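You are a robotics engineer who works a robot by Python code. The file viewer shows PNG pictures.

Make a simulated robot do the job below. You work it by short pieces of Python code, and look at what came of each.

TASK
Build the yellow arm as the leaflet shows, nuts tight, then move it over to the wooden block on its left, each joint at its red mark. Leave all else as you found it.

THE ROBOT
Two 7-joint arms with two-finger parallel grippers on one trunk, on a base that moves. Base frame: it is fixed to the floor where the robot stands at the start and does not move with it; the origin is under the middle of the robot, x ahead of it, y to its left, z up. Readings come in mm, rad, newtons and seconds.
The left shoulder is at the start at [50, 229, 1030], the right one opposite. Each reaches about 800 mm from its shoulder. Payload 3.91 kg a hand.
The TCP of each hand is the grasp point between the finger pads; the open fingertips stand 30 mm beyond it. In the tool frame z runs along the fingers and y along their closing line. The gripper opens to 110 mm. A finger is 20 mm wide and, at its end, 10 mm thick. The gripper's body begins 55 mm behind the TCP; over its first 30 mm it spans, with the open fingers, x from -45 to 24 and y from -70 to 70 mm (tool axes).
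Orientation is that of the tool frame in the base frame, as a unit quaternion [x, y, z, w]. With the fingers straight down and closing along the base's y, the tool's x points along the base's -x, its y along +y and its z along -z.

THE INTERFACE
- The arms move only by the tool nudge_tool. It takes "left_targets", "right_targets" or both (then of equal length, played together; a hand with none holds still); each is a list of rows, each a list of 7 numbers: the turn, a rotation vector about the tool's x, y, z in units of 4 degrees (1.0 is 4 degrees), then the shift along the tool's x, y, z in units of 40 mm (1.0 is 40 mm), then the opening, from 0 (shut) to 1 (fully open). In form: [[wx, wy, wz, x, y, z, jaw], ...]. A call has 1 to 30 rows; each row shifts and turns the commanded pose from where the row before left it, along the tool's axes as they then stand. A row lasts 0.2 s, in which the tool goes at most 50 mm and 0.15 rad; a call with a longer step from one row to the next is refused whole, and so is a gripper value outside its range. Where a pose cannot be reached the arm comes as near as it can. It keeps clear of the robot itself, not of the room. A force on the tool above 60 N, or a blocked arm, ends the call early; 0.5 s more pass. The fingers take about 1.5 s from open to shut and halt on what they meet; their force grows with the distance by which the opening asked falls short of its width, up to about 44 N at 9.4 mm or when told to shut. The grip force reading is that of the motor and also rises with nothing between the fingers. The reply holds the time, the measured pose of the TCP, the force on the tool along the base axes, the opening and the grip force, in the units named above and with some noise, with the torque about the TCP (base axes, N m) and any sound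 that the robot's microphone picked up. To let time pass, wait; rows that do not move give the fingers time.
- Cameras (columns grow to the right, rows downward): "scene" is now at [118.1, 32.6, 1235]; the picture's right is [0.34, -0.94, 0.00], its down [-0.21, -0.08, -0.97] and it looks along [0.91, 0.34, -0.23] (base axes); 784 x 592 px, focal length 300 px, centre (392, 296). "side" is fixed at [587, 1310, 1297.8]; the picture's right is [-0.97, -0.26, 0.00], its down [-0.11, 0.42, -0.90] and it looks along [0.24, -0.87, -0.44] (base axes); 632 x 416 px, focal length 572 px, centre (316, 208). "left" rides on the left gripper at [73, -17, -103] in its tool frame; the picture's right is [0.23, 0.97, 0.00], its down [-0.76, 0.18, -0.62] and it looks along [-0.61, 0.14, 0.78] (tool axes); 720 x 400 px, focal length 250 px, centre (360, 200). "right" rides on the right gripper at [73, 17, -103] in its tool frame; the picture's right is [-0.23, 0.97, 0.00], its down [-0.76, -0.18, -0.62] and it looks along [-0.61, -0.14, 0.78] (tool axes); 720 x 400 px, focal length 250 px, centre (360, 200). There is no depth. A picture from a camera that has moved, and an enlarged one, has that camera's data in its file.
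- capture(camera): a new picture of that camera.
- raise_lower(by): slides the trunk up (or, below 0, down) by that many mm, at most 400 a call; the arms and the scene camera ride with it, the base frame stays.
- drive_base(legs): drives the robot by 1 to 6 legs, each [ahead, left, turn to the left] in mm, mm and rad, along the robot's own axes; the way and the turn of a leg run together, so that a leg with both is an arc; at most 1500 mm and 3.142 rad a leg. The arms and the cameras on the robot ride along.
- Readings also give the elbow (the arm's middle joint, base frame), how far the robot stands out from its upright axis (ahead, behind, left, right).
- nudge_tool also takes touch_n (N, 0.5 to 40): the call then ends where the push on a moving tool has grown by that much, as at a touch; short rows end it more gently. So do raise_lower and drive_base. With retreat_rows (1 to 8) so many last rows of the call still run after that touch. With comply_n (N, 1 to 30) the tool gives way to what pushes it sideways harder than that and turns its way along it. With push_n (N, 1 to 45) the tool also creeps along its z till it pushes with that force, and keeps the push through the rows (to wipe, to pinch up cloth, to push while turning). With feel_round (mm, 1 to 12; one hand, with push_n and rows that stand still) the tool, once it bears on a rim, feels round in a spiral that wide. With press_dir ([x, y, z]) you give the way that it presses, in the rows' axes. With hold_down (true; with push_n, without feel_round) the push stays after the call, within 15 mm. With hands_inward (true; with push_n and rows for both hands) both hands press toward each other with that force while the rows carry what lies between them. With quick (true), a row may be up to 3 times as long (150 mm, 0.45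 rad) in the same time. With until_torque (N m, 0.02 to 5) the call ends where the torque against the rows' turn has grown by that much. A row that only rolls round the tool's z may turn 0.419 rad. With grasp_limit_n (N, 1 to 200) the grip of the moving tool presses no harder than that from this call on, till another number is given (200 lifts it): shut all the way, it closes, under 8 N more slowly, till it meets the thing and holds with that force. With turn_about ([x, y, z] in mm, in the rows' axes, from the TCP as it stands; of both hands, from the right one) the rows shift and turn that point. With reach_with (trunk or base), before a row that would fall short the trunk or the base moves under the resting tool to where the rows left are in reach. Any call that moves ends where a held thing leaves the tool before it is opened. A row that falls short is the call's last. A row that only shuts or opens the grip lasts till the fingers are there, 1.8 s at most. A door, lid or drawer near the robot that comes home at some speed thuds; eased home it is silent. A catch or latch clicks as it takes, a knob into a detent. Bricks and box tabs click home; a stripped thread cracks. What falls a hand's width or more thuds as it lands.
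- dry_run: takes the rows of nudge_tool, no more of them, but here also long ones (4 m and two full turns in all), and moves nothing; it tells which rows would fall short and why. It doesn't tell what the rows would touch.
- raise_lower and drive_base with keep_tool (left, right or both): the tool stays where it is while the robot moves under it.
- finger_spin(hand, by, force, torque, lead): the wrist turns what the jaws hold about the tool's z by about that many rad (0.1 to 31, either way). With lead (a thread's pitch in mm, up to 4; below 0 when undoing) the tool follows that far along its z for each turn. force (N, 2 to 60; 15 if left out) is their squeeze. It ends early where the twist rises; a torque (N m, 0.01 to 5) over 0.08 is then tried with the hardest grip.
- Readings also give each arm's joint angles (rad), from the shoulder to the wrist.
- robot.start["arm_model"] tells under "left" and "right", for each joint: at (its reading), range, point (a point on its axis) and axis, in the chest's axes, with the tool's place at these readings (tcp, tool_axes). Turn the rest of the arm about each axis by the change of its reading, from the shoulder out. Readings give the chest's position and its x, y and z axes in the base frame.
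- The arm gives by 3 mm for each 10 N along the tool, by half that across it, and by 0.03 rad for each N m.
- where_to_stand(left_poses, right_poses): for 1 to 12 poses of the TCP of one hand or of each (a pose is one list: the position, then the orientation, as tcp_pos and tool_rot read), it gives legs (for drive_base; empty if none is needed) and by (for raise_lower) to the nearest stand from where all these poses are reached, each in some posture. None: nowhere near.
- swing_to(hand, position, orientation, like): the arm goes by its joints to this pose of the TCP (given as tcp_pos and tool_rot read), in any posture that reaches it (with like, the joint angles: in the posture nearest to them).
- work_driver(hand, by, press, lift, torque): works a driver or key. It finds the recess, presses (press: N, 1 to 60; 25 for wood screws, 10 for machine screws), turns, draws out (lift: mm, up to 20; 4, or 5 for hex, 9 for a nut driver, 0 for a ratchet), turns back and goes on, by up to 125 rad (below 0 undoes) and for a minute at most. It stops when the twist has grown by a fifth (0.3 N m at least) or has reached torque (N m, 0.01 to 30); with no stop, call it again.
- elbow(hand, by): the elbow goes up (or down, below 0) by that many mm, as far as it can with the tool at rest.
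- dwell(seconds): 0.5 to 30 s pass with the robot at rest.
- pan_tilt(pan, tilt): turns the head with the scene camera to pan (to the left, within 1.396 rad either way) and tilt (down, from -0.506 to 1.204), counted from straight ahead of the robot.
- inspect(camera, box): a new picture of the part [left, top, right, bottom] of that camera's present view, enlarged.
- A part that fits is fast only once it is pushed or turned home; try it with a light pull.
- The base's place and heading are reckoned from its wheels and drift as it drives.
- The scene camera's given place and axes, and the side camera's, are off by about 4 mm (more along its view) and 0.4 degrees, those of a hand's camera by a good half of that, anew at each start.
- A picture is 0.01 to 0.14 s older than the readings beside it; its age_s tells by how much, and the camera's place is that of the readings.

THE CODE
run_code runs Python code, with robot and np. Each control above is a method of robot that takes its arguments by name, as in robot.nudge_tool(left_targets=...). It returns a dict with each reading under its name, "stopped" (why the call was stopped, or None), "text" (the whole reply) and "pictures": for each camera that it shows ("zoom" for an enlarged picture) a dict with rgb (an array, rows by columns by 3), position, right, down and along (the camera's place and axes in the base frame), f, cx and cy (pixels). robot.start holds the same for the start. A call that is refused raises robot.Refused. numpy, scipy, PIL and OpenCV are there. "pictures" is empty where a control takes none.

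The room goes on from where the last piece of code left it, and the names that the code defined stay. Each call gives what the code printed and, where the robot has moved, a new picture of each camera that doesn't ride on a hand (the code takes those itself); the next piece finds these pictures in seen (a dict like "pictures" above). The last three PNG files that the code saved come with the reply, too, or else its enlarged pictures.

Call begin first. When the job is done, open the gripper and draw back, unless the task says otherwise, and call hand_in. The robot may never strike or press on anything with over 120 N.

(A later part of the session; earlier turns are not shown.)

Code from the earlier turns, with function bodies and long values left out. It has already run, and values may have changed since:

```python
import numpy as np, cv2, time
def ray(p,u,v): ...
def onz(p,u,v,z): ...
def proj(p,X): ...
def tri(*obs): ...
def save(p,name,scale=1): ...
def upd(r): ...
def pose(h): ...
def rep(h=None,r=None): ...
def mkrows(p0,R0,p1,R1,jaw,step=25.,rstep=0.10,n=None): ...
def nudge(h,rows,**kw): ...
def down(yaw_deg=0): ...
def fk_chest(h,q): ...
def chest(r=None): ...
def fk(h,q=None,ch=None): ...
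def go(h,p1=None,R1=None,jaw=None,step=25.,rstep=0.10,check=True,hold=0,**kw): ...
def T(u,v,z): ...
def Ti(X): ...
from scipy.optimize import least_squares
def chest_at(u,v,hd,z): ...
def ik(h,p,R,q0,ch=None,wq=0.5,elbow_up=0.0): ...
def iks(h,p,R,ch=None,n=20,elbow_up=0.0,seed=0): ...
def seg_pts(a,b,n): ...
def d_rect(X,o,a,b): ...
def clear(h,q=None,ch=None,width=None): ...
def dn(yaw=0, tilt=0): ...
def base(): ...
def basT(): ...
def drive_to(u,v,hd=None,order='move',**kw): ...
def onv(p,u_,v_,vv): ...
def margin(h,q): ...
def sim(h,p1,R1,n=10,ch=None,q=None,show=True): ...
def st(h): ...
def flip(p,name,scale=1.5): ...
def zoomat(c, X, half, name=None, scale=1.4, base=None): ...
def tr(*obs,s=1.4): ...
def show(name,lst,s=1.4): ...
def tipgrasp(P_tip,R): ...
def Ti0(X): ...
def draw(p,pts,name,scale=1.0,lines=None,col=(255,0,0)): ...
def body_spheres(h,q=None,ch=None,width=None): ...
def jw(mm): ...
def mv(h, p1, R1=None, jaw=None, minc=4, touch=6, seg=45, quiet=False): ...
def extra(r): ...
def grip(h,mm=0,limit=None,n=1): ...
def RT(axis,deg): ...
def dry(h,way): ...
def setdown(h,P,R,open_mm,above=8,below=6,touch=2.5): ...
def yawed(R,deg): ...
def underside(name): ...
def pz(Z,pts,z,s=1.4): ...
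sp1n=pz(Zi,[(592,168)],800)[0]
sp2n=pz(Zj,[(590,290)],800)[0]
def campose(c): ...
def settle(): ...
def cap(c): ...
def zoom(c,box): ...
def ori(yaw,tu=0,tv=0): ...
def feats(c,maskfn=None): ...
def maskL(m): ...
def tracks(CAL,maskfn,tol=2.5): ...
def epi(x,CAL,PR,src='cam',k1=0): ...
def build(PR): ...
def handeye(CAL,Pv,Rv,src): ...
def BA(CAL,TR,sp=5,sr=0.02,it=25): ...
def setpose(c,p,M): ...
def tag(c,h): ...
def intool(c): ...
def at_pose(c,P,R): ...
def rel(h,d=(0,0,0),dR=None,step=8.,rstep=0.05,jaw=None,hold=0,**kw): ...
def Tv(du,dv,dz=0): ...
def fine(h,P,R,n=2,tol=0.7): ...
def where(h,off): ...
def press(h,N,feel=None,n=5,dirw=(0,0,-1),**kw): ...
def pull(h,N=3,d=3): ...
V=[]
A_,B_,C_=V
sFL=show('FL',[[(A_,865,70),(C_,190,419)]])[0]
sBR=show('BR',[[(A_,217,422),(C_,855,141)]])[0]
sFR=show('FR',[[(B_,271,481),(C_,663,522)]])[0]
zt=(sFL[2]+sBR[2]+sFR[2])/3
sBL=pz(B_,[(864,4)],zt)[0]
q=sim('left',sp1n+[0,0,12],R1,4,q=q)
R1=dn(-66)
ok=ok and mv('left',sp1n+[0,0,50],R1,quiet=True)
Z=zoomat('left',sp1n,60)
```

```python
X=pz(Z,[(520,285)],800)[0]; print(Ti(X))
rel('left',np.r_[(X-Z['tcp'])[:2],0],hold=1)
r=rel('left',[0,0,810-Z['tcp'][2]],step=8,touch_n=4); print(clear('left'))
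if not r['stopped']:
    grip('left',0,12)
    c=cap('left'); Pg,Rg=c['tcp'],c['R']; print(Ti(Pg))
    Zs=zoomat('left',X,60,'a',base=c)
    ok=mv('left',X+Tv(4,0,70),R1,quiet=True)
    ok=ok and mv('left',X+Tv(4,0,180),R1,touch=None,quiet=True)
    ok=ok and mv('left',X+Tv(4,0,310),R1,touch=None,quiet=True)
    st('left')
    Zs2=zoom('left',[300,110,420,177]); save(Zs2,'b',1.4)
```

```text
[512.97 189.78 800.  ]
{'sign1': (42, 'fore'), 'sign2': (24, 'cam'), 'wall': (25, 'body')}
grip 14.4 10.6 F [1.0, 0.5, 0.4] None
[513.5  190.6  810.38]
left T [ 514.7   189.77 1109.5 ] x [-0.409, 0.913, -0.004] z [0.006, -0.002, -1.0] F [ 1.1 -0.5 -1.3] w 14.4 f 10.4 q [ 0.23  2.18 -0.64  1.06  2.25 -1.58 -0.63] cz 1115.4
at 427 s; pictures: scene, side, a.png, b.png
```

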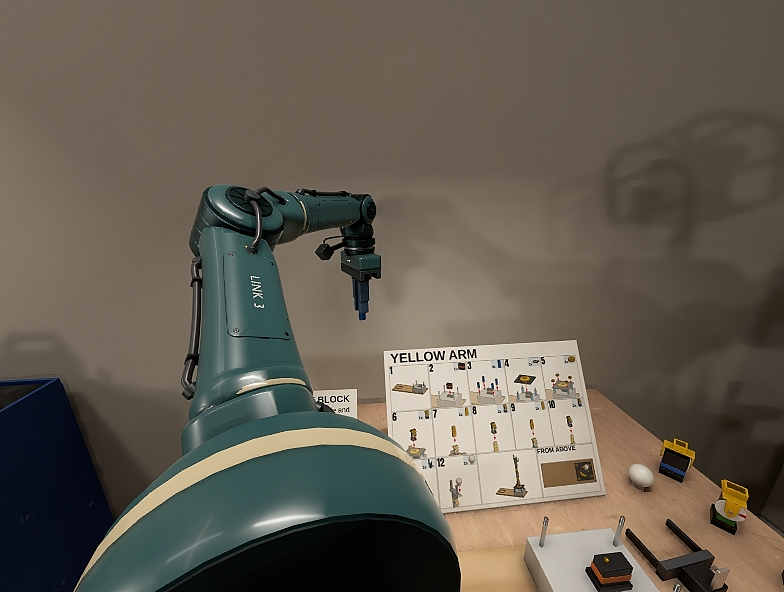

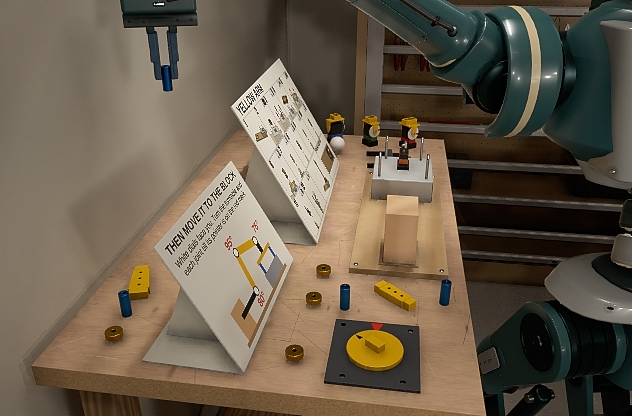

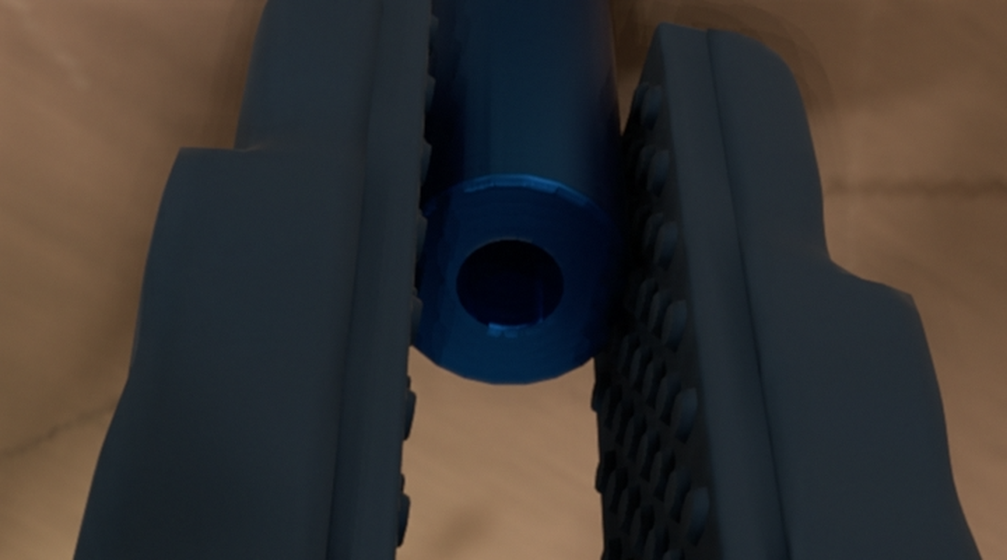

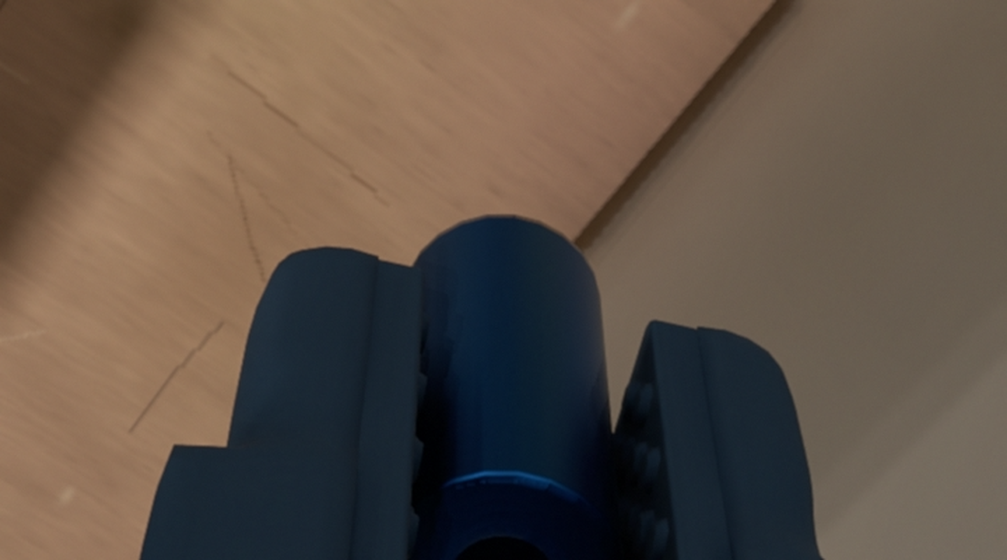

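```python
top=onz(intool(Zs),510/1.4,283/1.4,Pg[2]-800); print('top in tool',top)
def fitcirc(c,pts,z,r,s=1.4):
    X=np.array([onz(c,u/s,v/s,z) for u,v in pts])[:,:2]
    f=lambda x: np.linalg.norm(X-x,axis=1)-r
    s_=least_squares(f,X.mean(0)-[r*0.7,0]); return np.r_[s_.x,z],s_.fun
bot,e=fitcirc(intool(Zs2),[(430,245),(462,222),(505,215),(548,224),(580,249)],Pg[2]-758,8); print('bottom',bot,e)
off=np.array([bot[0],bot[1],Pg[2]-758])
Rp=dn(-90)
go('left',T(330,60,1110),Rp)
go('left',sBR+[0,0,60]-Rp.apply(off),Rp)
go('left',sBR+[0,0,15]-Rp.apply(off),Rp,step=12)
fine('left',sBR+[0,0,12]-Rp.apply(off),Rp)
c=cap('left'); Z=zoomat('left',sBR,60,base=c); draw(Z,[sBR],'a',1.4)
zoomat('scene',sBR,65,'b',1.2); zoomat('side',sBR+[10,0,0],53,'c',1.4)
```

```text
top in tool [-0.75 -0.44 10.38]
bottom [-2.59  0.11 52.38] [-0.06  0.06 -0.03  0.04 -0.04]
at 435 s; pictures: scene, side, a.png, b.png, c.png
```

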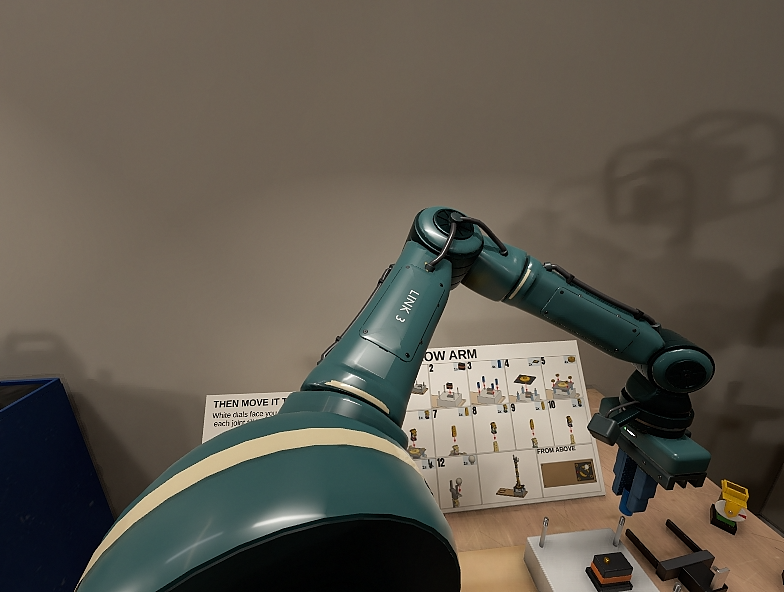

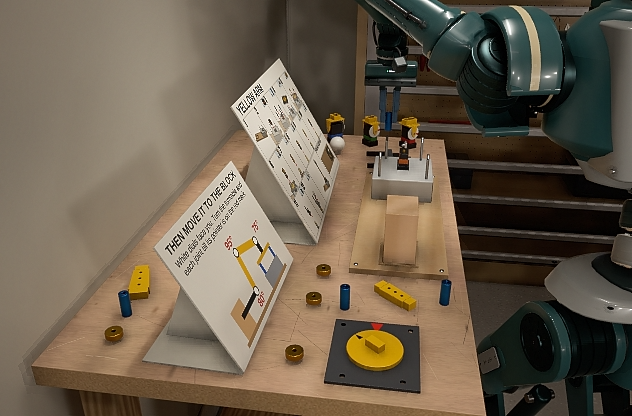

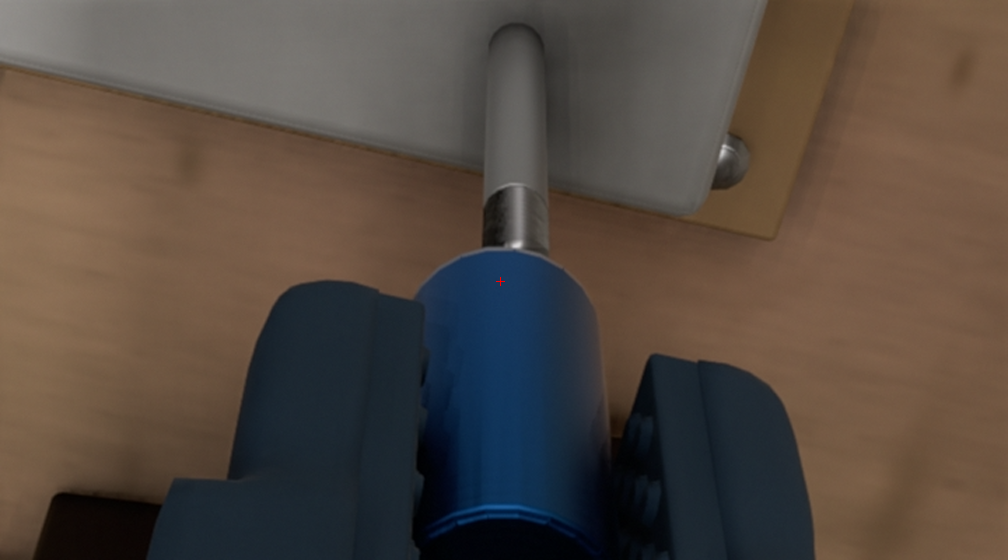

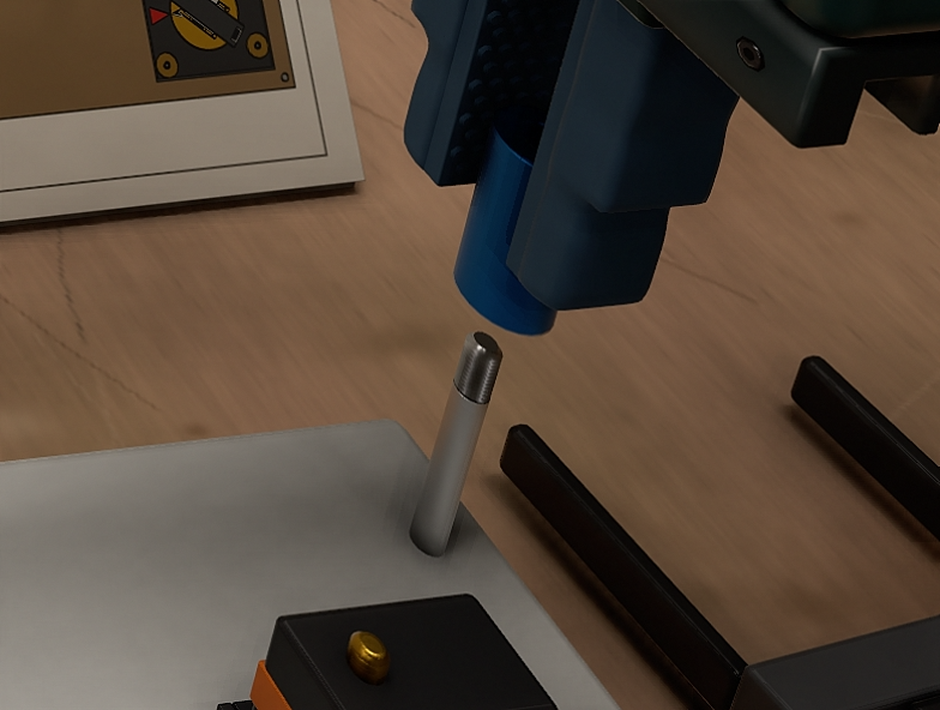

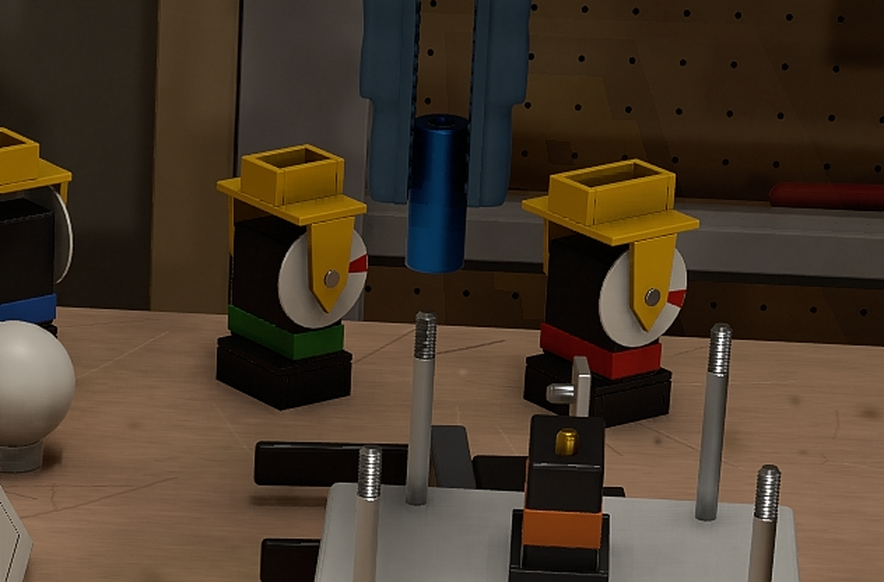

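```python
off=np.array([-1.5,0.1,50.4]); ZT=760.
rel('left',Tv(1.6,-1.2,-8),hold=1); where('left',off)
zoomat('scene',sBR,65,'b',1.2); zoomat('side',sBR+[10,0,0],53,'c',1.4)
r=rel('left',[0,0,-15],step=1.5,touch_n=3); X=where('left',off)
```

```text
at [ 160.   -180.73  883.12] F [ 0.   1.4 -1. ] T [0.01 0.01 0.  ] w 14.4
at [ 159.07 -180.46  867.69] F [-0.5 -0.4 -1.1] T [0.02 0.   0.01] w 14.4
at 438 s; pictures: scene, side, b.png, c.png
```

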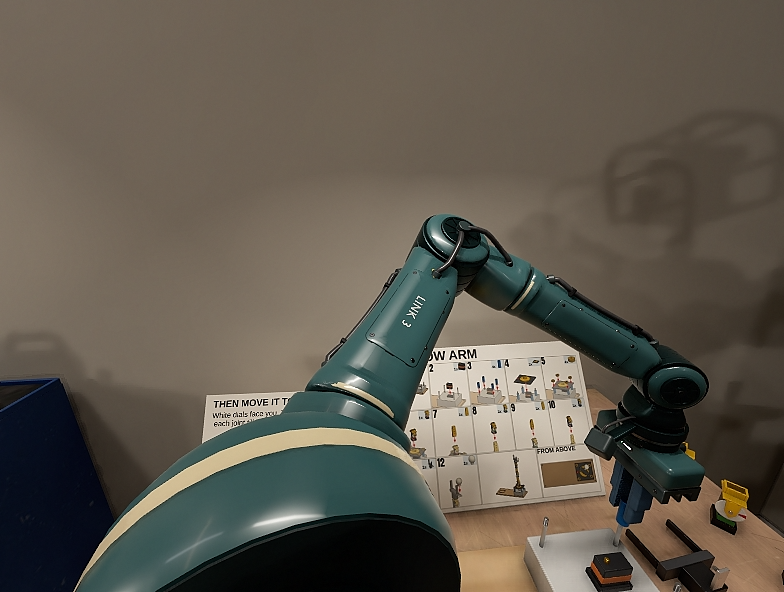

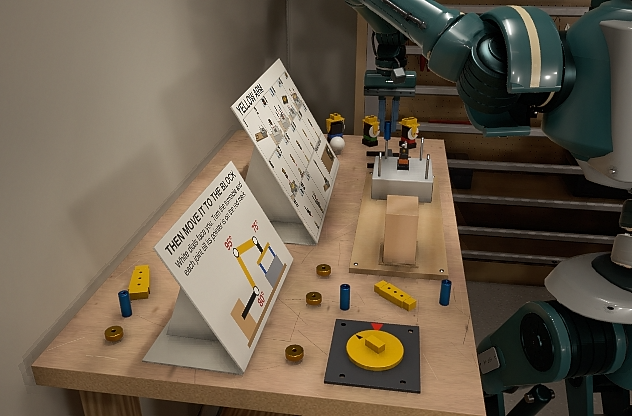

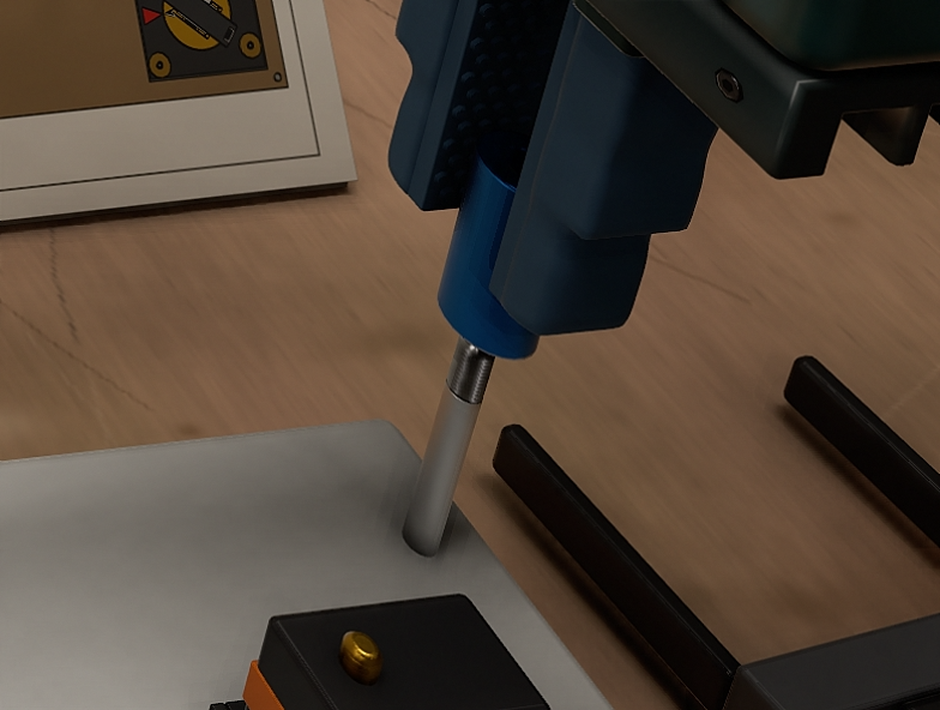

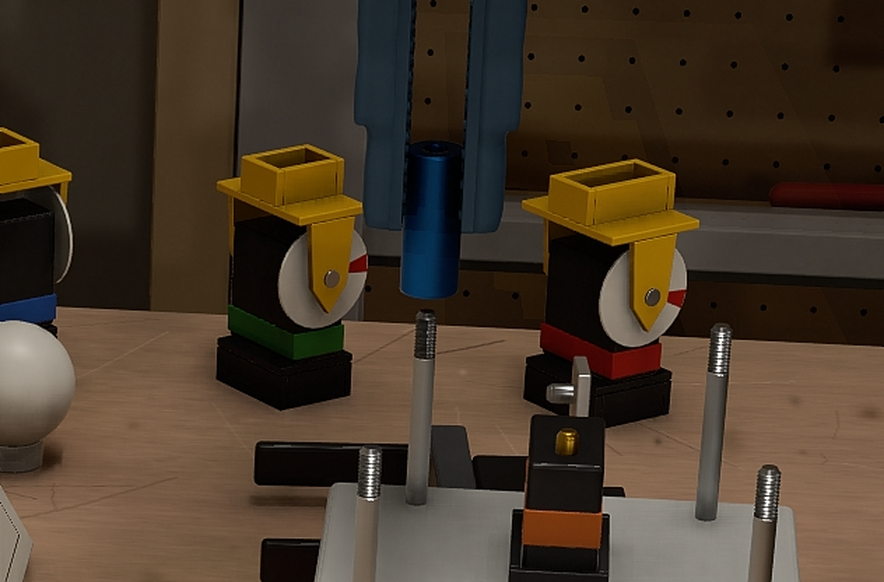

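```python
r=rel('left',[0,0,-38],step=4,touch_n=4); X=where('left',off)
if not r['stopped']:
    r=rel('left',[0,0,-14],step=1.5,touch_n=4); X=where('left',off)
r=press('left',8,n=6); X=where('left',off)
zoomat('scene',sBR-[0,0,30],65,'b',1.2); zoomat('side',sBR+[10,0,-30],53,'c',1.4)
```

```text
>> stopped in row 3 (left hand): the force on the tool changed by as much as was asked; the commanded pose now lies on the row's line, as far along as the tool got
at [ 159.23 -180.23  863.47] F [0.4 0.7 0. ] T [-0.02 -0.01  0.  ] w 14.4
at [ 158.51 -181.2   862.84] F [ 0.4 -0.3  7.3] T [-0.02  0.01 -0.02] w 14.4
at 441 s; pictures: scene, side, b.png, c.png
```

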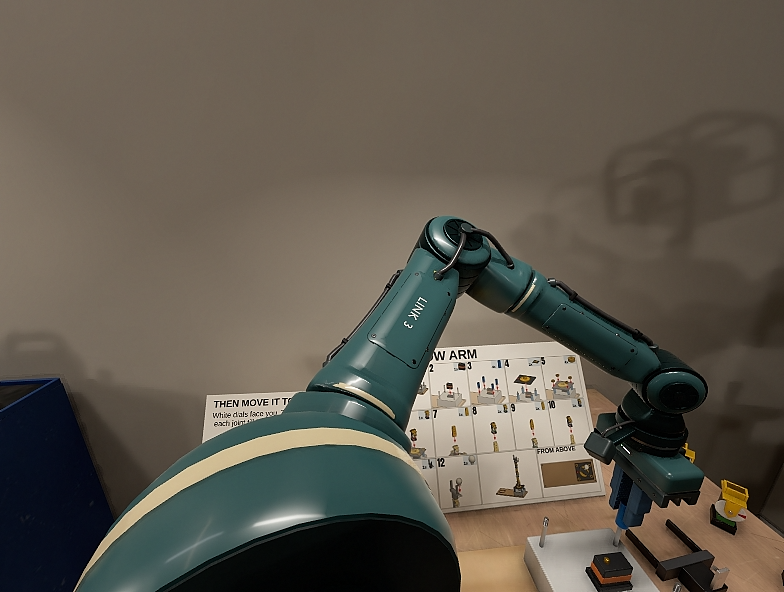

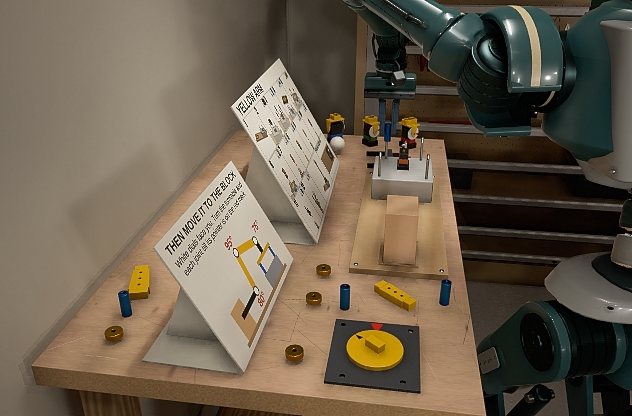

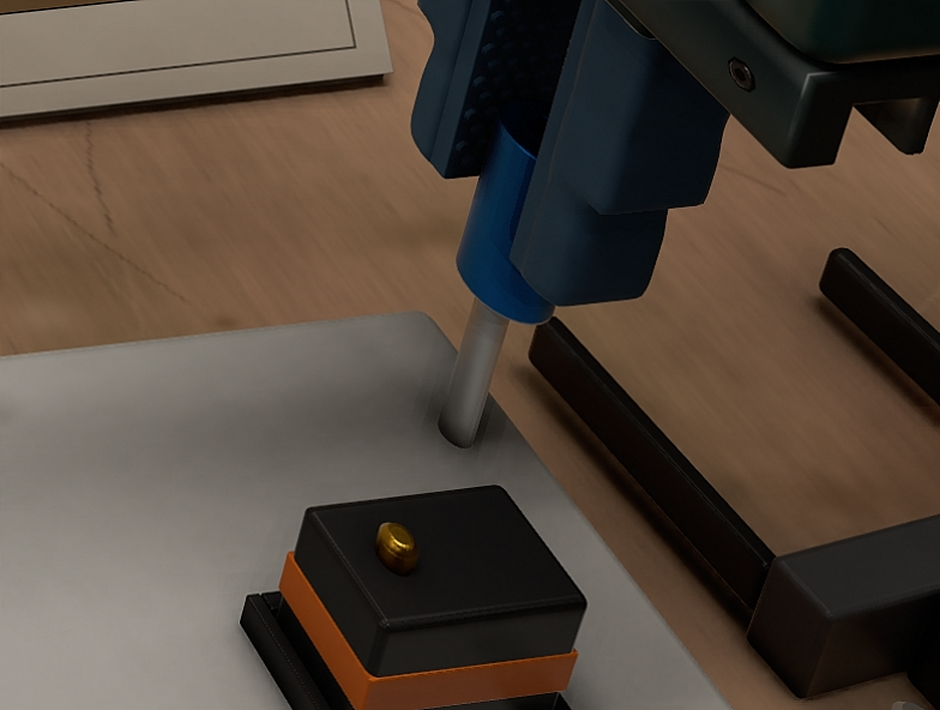

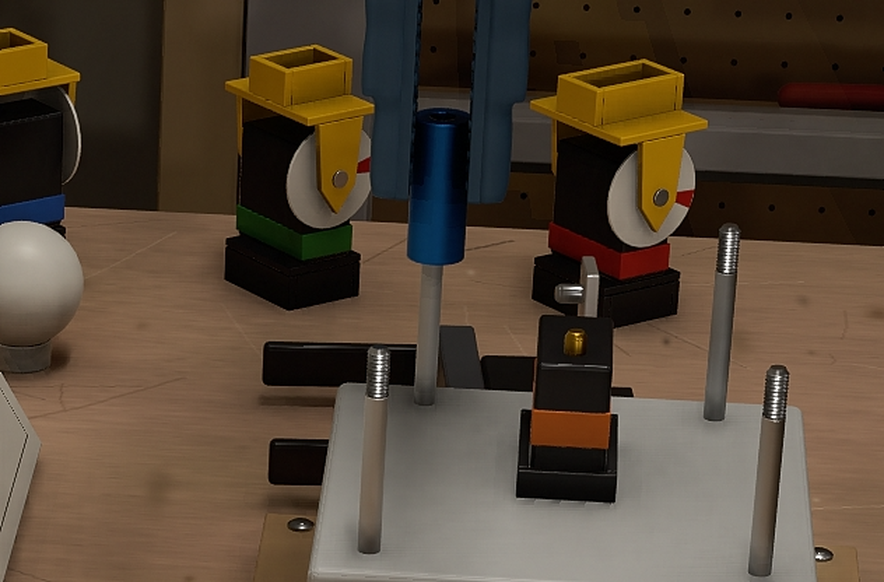

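```python
rel('left',[0,0,4],hold=1); rel('left',Tv(0.9,0),hold=1)
r=rel('left',[0,0,-12],step=1.5,touch_n=3); X=where('left',off)
if r['stopped']:
    r=press('left',8,feel=2); X=where('left',off)
```

```text
at [ 159.5 -179.9  852.2] F [-1.1  0.2 -0.2] T [ 0.05  0.04 -0.04] w 14.4
at 443 s; pictures: scene, side
```

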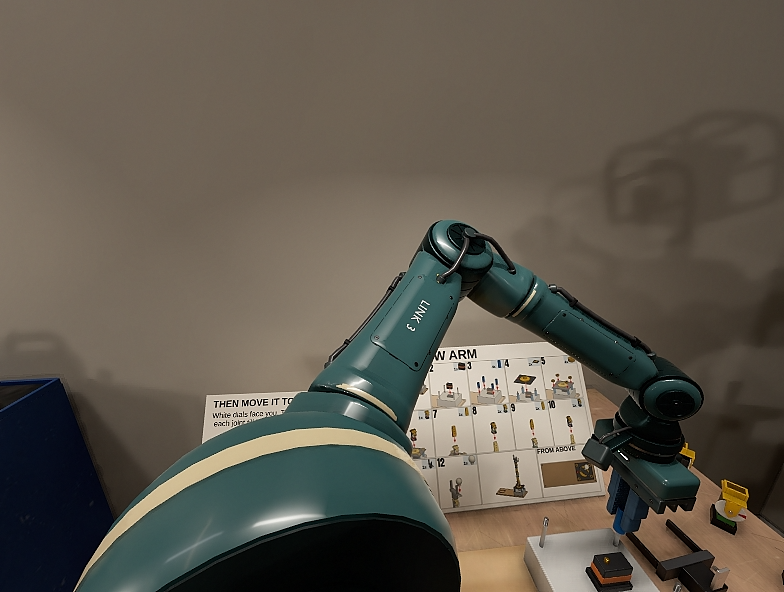

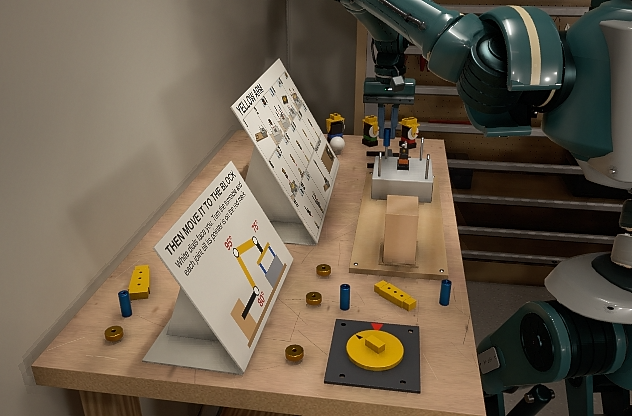

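```python
r=rel('left',[0,0,-24],step=3,touch_n=5); X=where('left',off)
if not r['stopped']:
    r=rel('left',[0,0,-12],step=1.5,touch_n=4); X=where('left',off)
r=press('left',10,n=6); X=where('left',off)
zoomat('scene',sBR-[0,0,30],65,'b',1.2); zoomat('side',sBR+[10,0,-30],53,'c',1.4)
```

```text
at [ 159.64 -180.35  827.37] F [0.7 0.4 0.3] T [-0.03  0.    0.03] w 14.4
  >> stopped in row 8 (left hand): the force on the tool changed by as much as was asked; the commanded pose now lies on the row's line, as far along as the tool got
at [ 160.23 -179.92  820.26] F [0.3 0.6 0.6] T [-0.04 -0.04  0.01] w 14.4
at [ 159.44 -181.2   819.34] F [0.7 2.1 9.2] T [ 0.06 -0.02  0.03] w 14.5
at 449 s; pictures: scene, side, b.png, c.png
```

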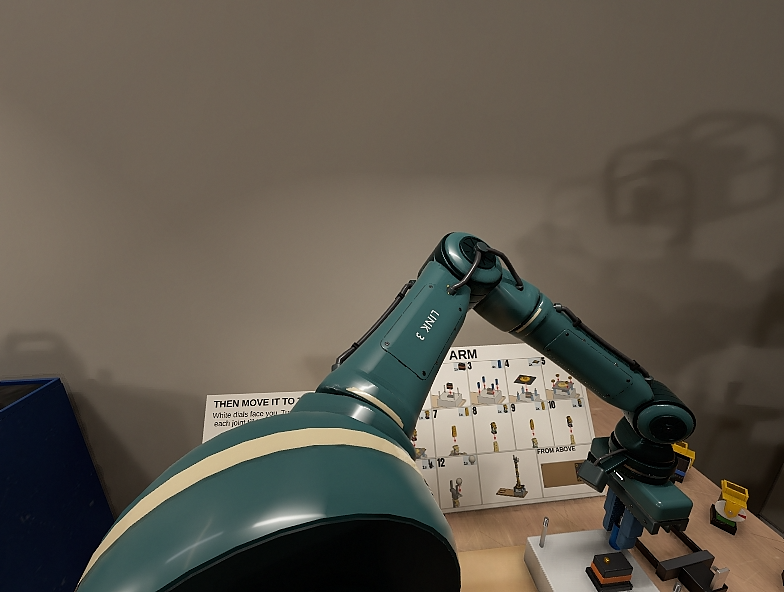

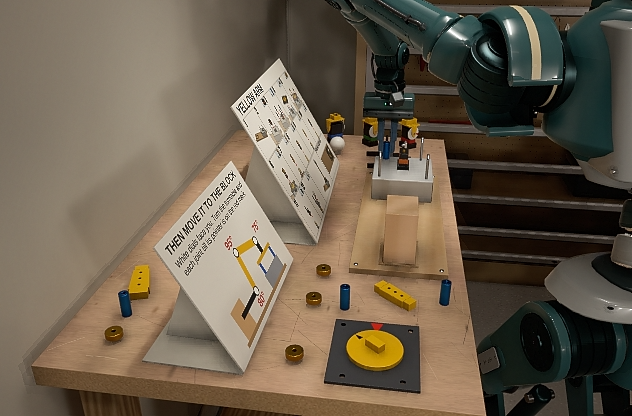

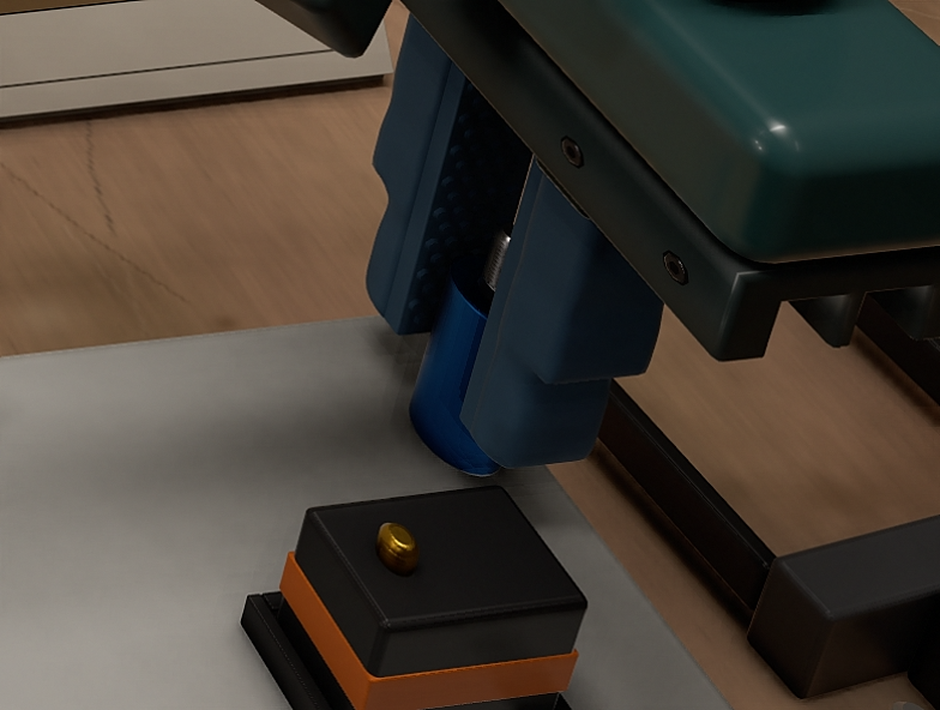

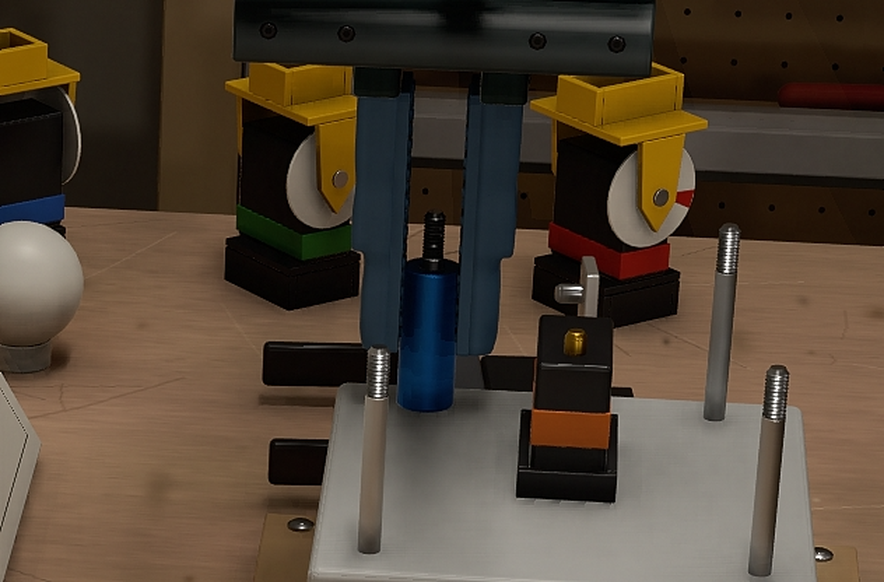

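```python
rel('left',[0,0,1.5])
nudge('left',[[0,0,0,0,0,0,jw(36)]]*3)
rel('left',[0,0,90],step=15)
R1=dn(-50)
go('left',T(330,100,1100),R1,jaw=jw(40))
go('left',T(520,390,1050),R1); 
r=upd(robot.elbow(hand='left',by=60)); st('left')
q=sim('left',sp2n+[0,0,10],R1,5)
ok=mv('left',sp2n+Tv(0,0,140),R1,touch=None,quiet=True)
ok=ok and mv('left',sp2n+[0,0,50],R1,quiet=True); st('left'); print(clear('left'))
settle()
Z=zoomat('left',sp2n,60); draw(Z,[sp2n],'a',1.4)
```

```text
left T [ 520.15  389.52 1051.8 ] x [-0.641, 0.767, 0.003] z [-0.001, 0.003, -1.0] F [ 0.4  0.2 -0.9] w 40.5 f 0.0 q [ 0.64  2.23 -1.31  0.98  2.3  -1.46 -0.8 ] cz 1117.5
1 [ 0.7   2.19 -1.42  1.03  2.3  -1.35 -0.79] 0.0 0.0 {'sign1': (192, 'body'), 'sign2': (83, 'finger'), 'wall': (21, 'body')}
2 [ 0.75  2.14 -1.53  1.05  2.3  -1.25 -0.79] 0.0 0.0 {'sign1': (190, 'body'), 'sign2': (78, 'finger'), 'wall': (19, 'body')}
3 [ 0.81  2.07 -1.66  1.03  2.32 -1.16 -0.81] 0.0 0.0 {'sign1': (194, 'body'), 'sign2': (49, 'body'), 'wall': (17, 'body')}
4 [ 0.89  1.98 -1.82  0.98  2.37 -1.07 -0.84] 0.0 0.0 {'sign1': (205, 'body'), 'sign2': (25, 'cam'), 'wall': (15, 'body')}
5 [ 0.99  1.88 -2.03  0.89  2.48 -0.99 -0.91] 0.0 0.0 {'sign1': (207, 'fore'), 'sign2': (25, 'cam'), 'wall': (13, 'body')}
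left T [530.69 401.37 851.8 ] x [-0.643, 0.766, -0.002] z [0.002, -0.001, -1.0] F [ 0.6 -0.4  0.8] w 40.5 f 0.1 q [ 0.95  1.98 -1.85  0.96  2.34 -1.07 -0.84] cz 1115.5
{'sign1': (208, 'body'), 'sign2': (22, 'cam'), 'wall': (15, 'body')}
at 469 s; pictures: scene, side, a.png
```

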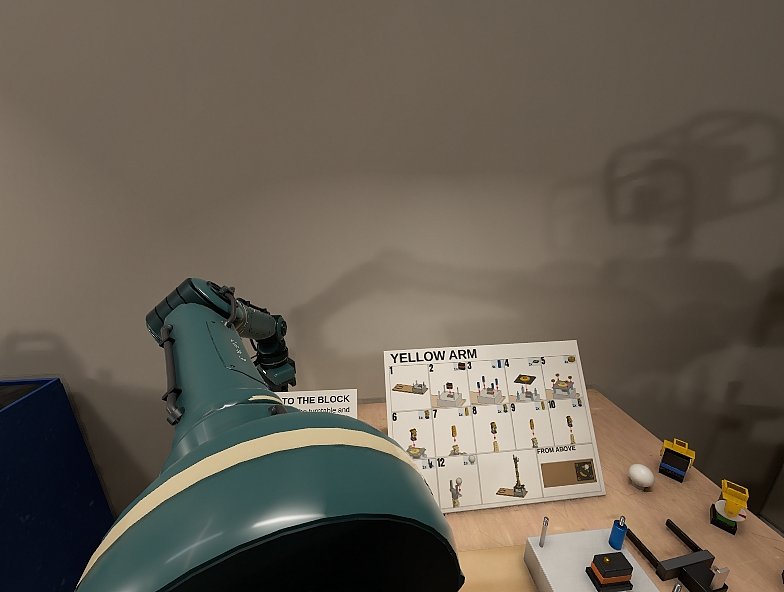

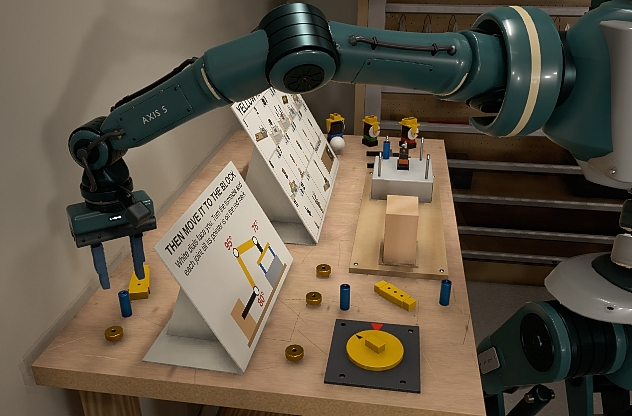

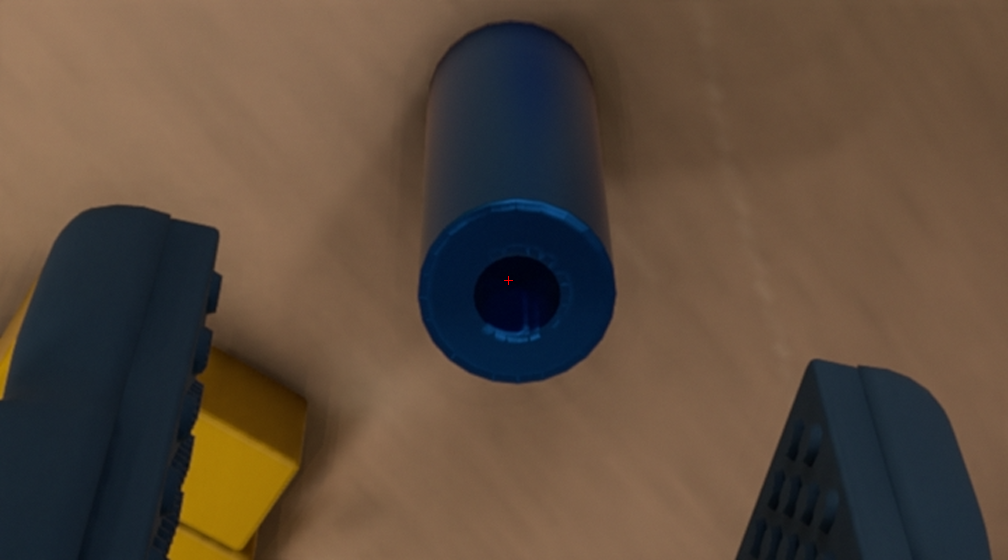

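```python
def grab_spacer(h,X,Z,lim=14):
    rel(h,np.r_[(X-Z['tcp'])[:2],0],hold=1)
    r=rel(h,[0,0,810-Z['tcp'][2]],step=8,touch_n=4)
    if r['stopped']: return None
    grip(h,0,lim)
    c=cap(h); print(Ti(c['tcp'])); return c['tcp'],c['R']
def spacer_off(h,Pg):
    Zs2=zoom(h,[300,118,420,185]); c=intool(Zs2)
    im=Zs2['rgb'].astype(float); 
    # dark bore: centroid of the darkest blob near the expected place
    u0,v0=proj(c,[0,0,Pg[2]-801]); g=im.sum(2); yy,xx=np.mgrid[:g.shape[0],:g.shape[1]]
    m=((xx-u0)**2+(yy-v0)**2<70**2)&(im[...,2]<32)
    m=cv2.morphologyEx(m.astype(np.uint8),cv2.MORPH_OPEN,np.ones((15,15),np.uint8))
    n,lab,stt,cen=cv2.connectedComponentsWithStats(m); k=1+np.argmin([np.hypot(*(cc-[u0,v0])) for cc in cen[1:]])
    top=onz(c,cen[k][0]+.5,cen[k][1]+.5,Pg[2]-801); print('top',top,stt[k]); draw(c,[top],'a',1.4)
    return np.array([top[0]-0.3,0,Pg[2]-ZT+1])
X=pz(Z,[(517,294)],801)[0]; print(Ti(X))
Pg,Rg=grab_spacer('left',X,Z)
ok=mv('left',X+Tv(0,0,70),R1,quiet=True)
ok=ok and mv('left',X+Tv(-4,0,180),R1,touch=None,quiet=True)
ok=ok and mv('left',X+Tv(-20,-20,310),R1,touch=None,quiet=True)
off=spacer_off('left',Pg)
sBL=T(169.5,-71.3,878.5)
Rp=dn(-90)
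go('left',T(330,120,1110),Rp)
go('left',sBL+[0,0,60]-Rp.apply(off),Rp)
go('left',sBL+[0,0,12]-Rp.apply(off),Rp,step=12)
fine('left',sBL+[0,0,8]-Rp.apply(off),Rp)
zoomat('scene',sBL,65,'b',1.2); zoomat('side',sBL+[10,0,0],53,'c',1.4)
```

```text
[531.69 402.11 801.  ]
grip 15.1 11.9 F [0.4, 0.5, -0.3] None
[531.41 403.22 810.37]
top [1.83 0.98 9.37] [ 322  298  113  102 8666]
at 492 s; pictures: scene, side, a.png, b.png, c.png
```

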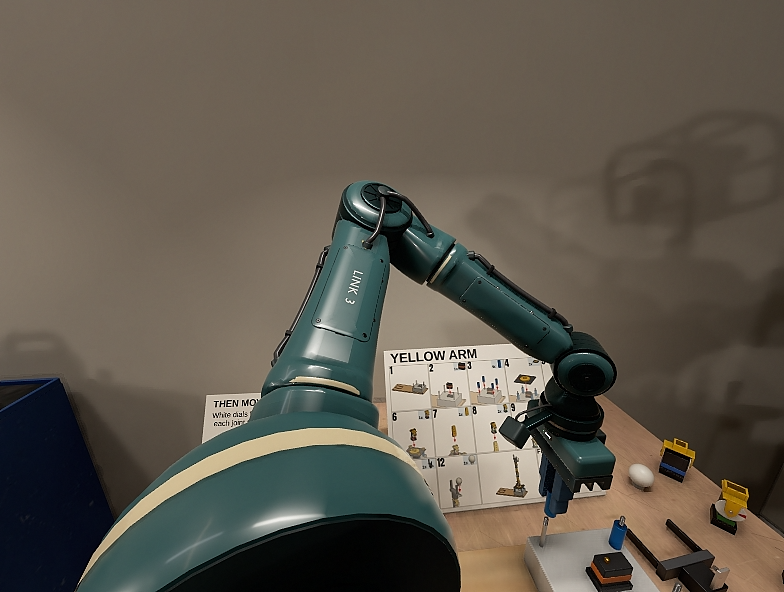

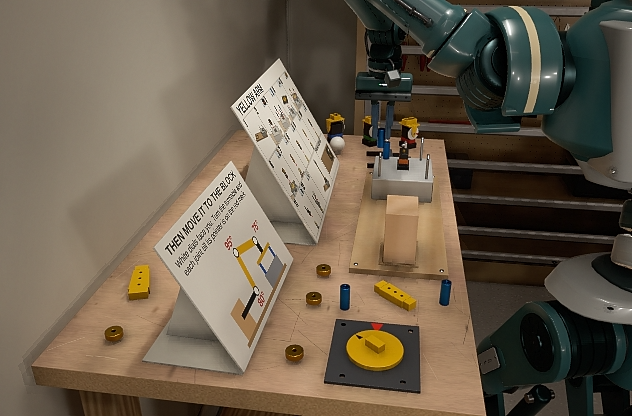

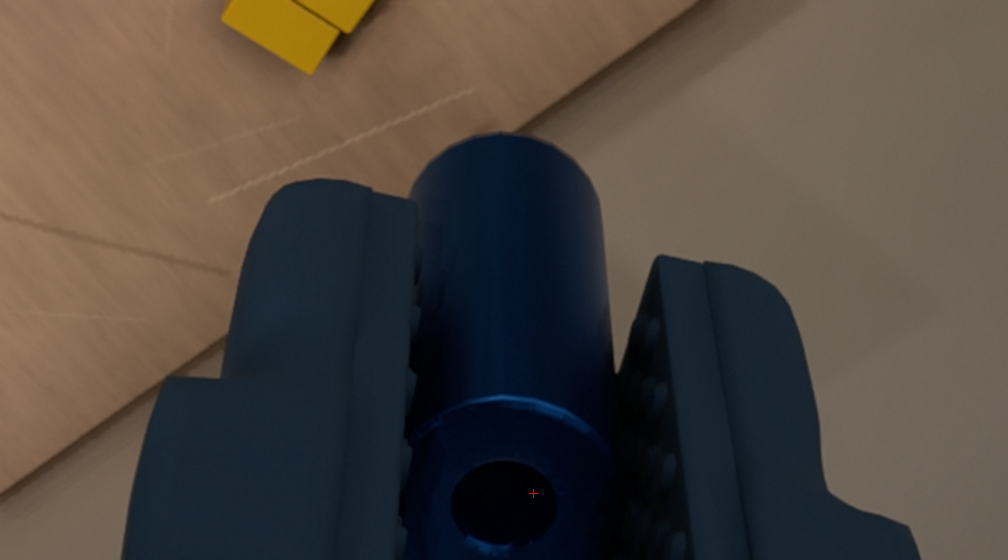

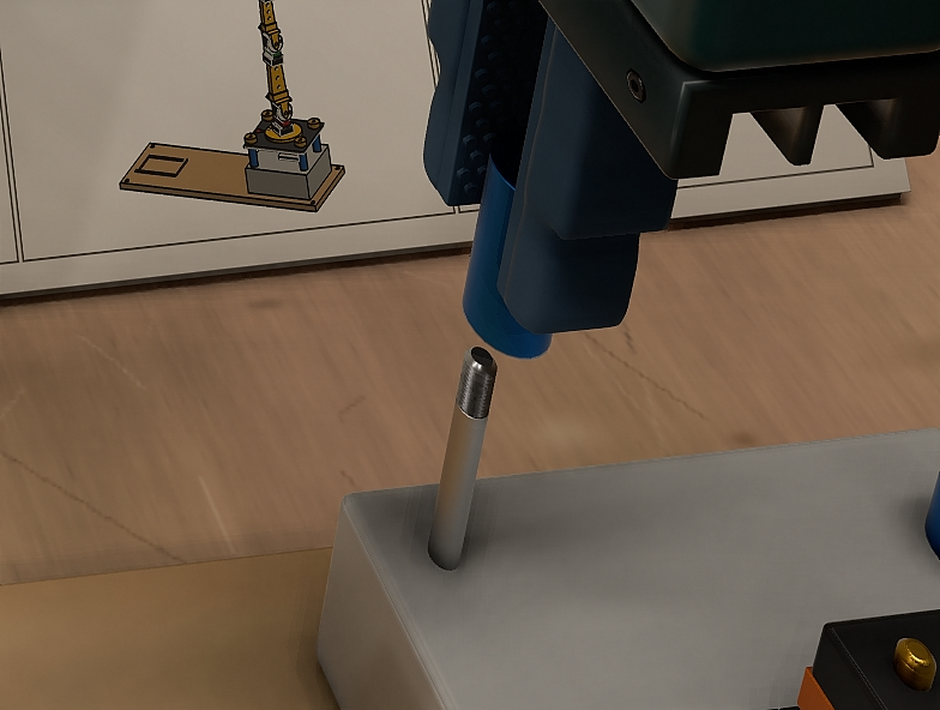

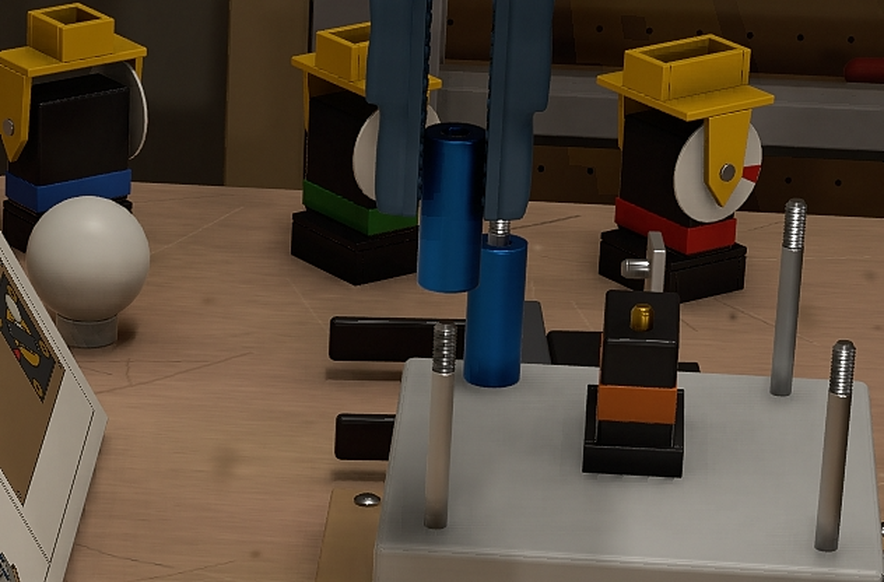

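```python
Zt=zoom('left',[300,118,420,185]); top=onz(intool(Zt),503/1.4,503/1.4,Pg[2]-801); print(top)
off=np.array([top[0]-0.3,0,Pg[2]-ZT+1])
rel('left',Tv(0.4,3.5,-5),hold=1); where('left',off)
zoomat('scene',sBL,65,'b',1.2); zoomat('side',sBL+[10,0,0],53,'c',1.4)
```

```text
[ 0.67 -0.68  9.37]
at [170.29 -69.59 880.14] F [-0.4 -1.  -0.6] T [ 0.01  0.   -0.01] w 15.1
at 493 s; pictures: scene, side, b.png, c.png
```

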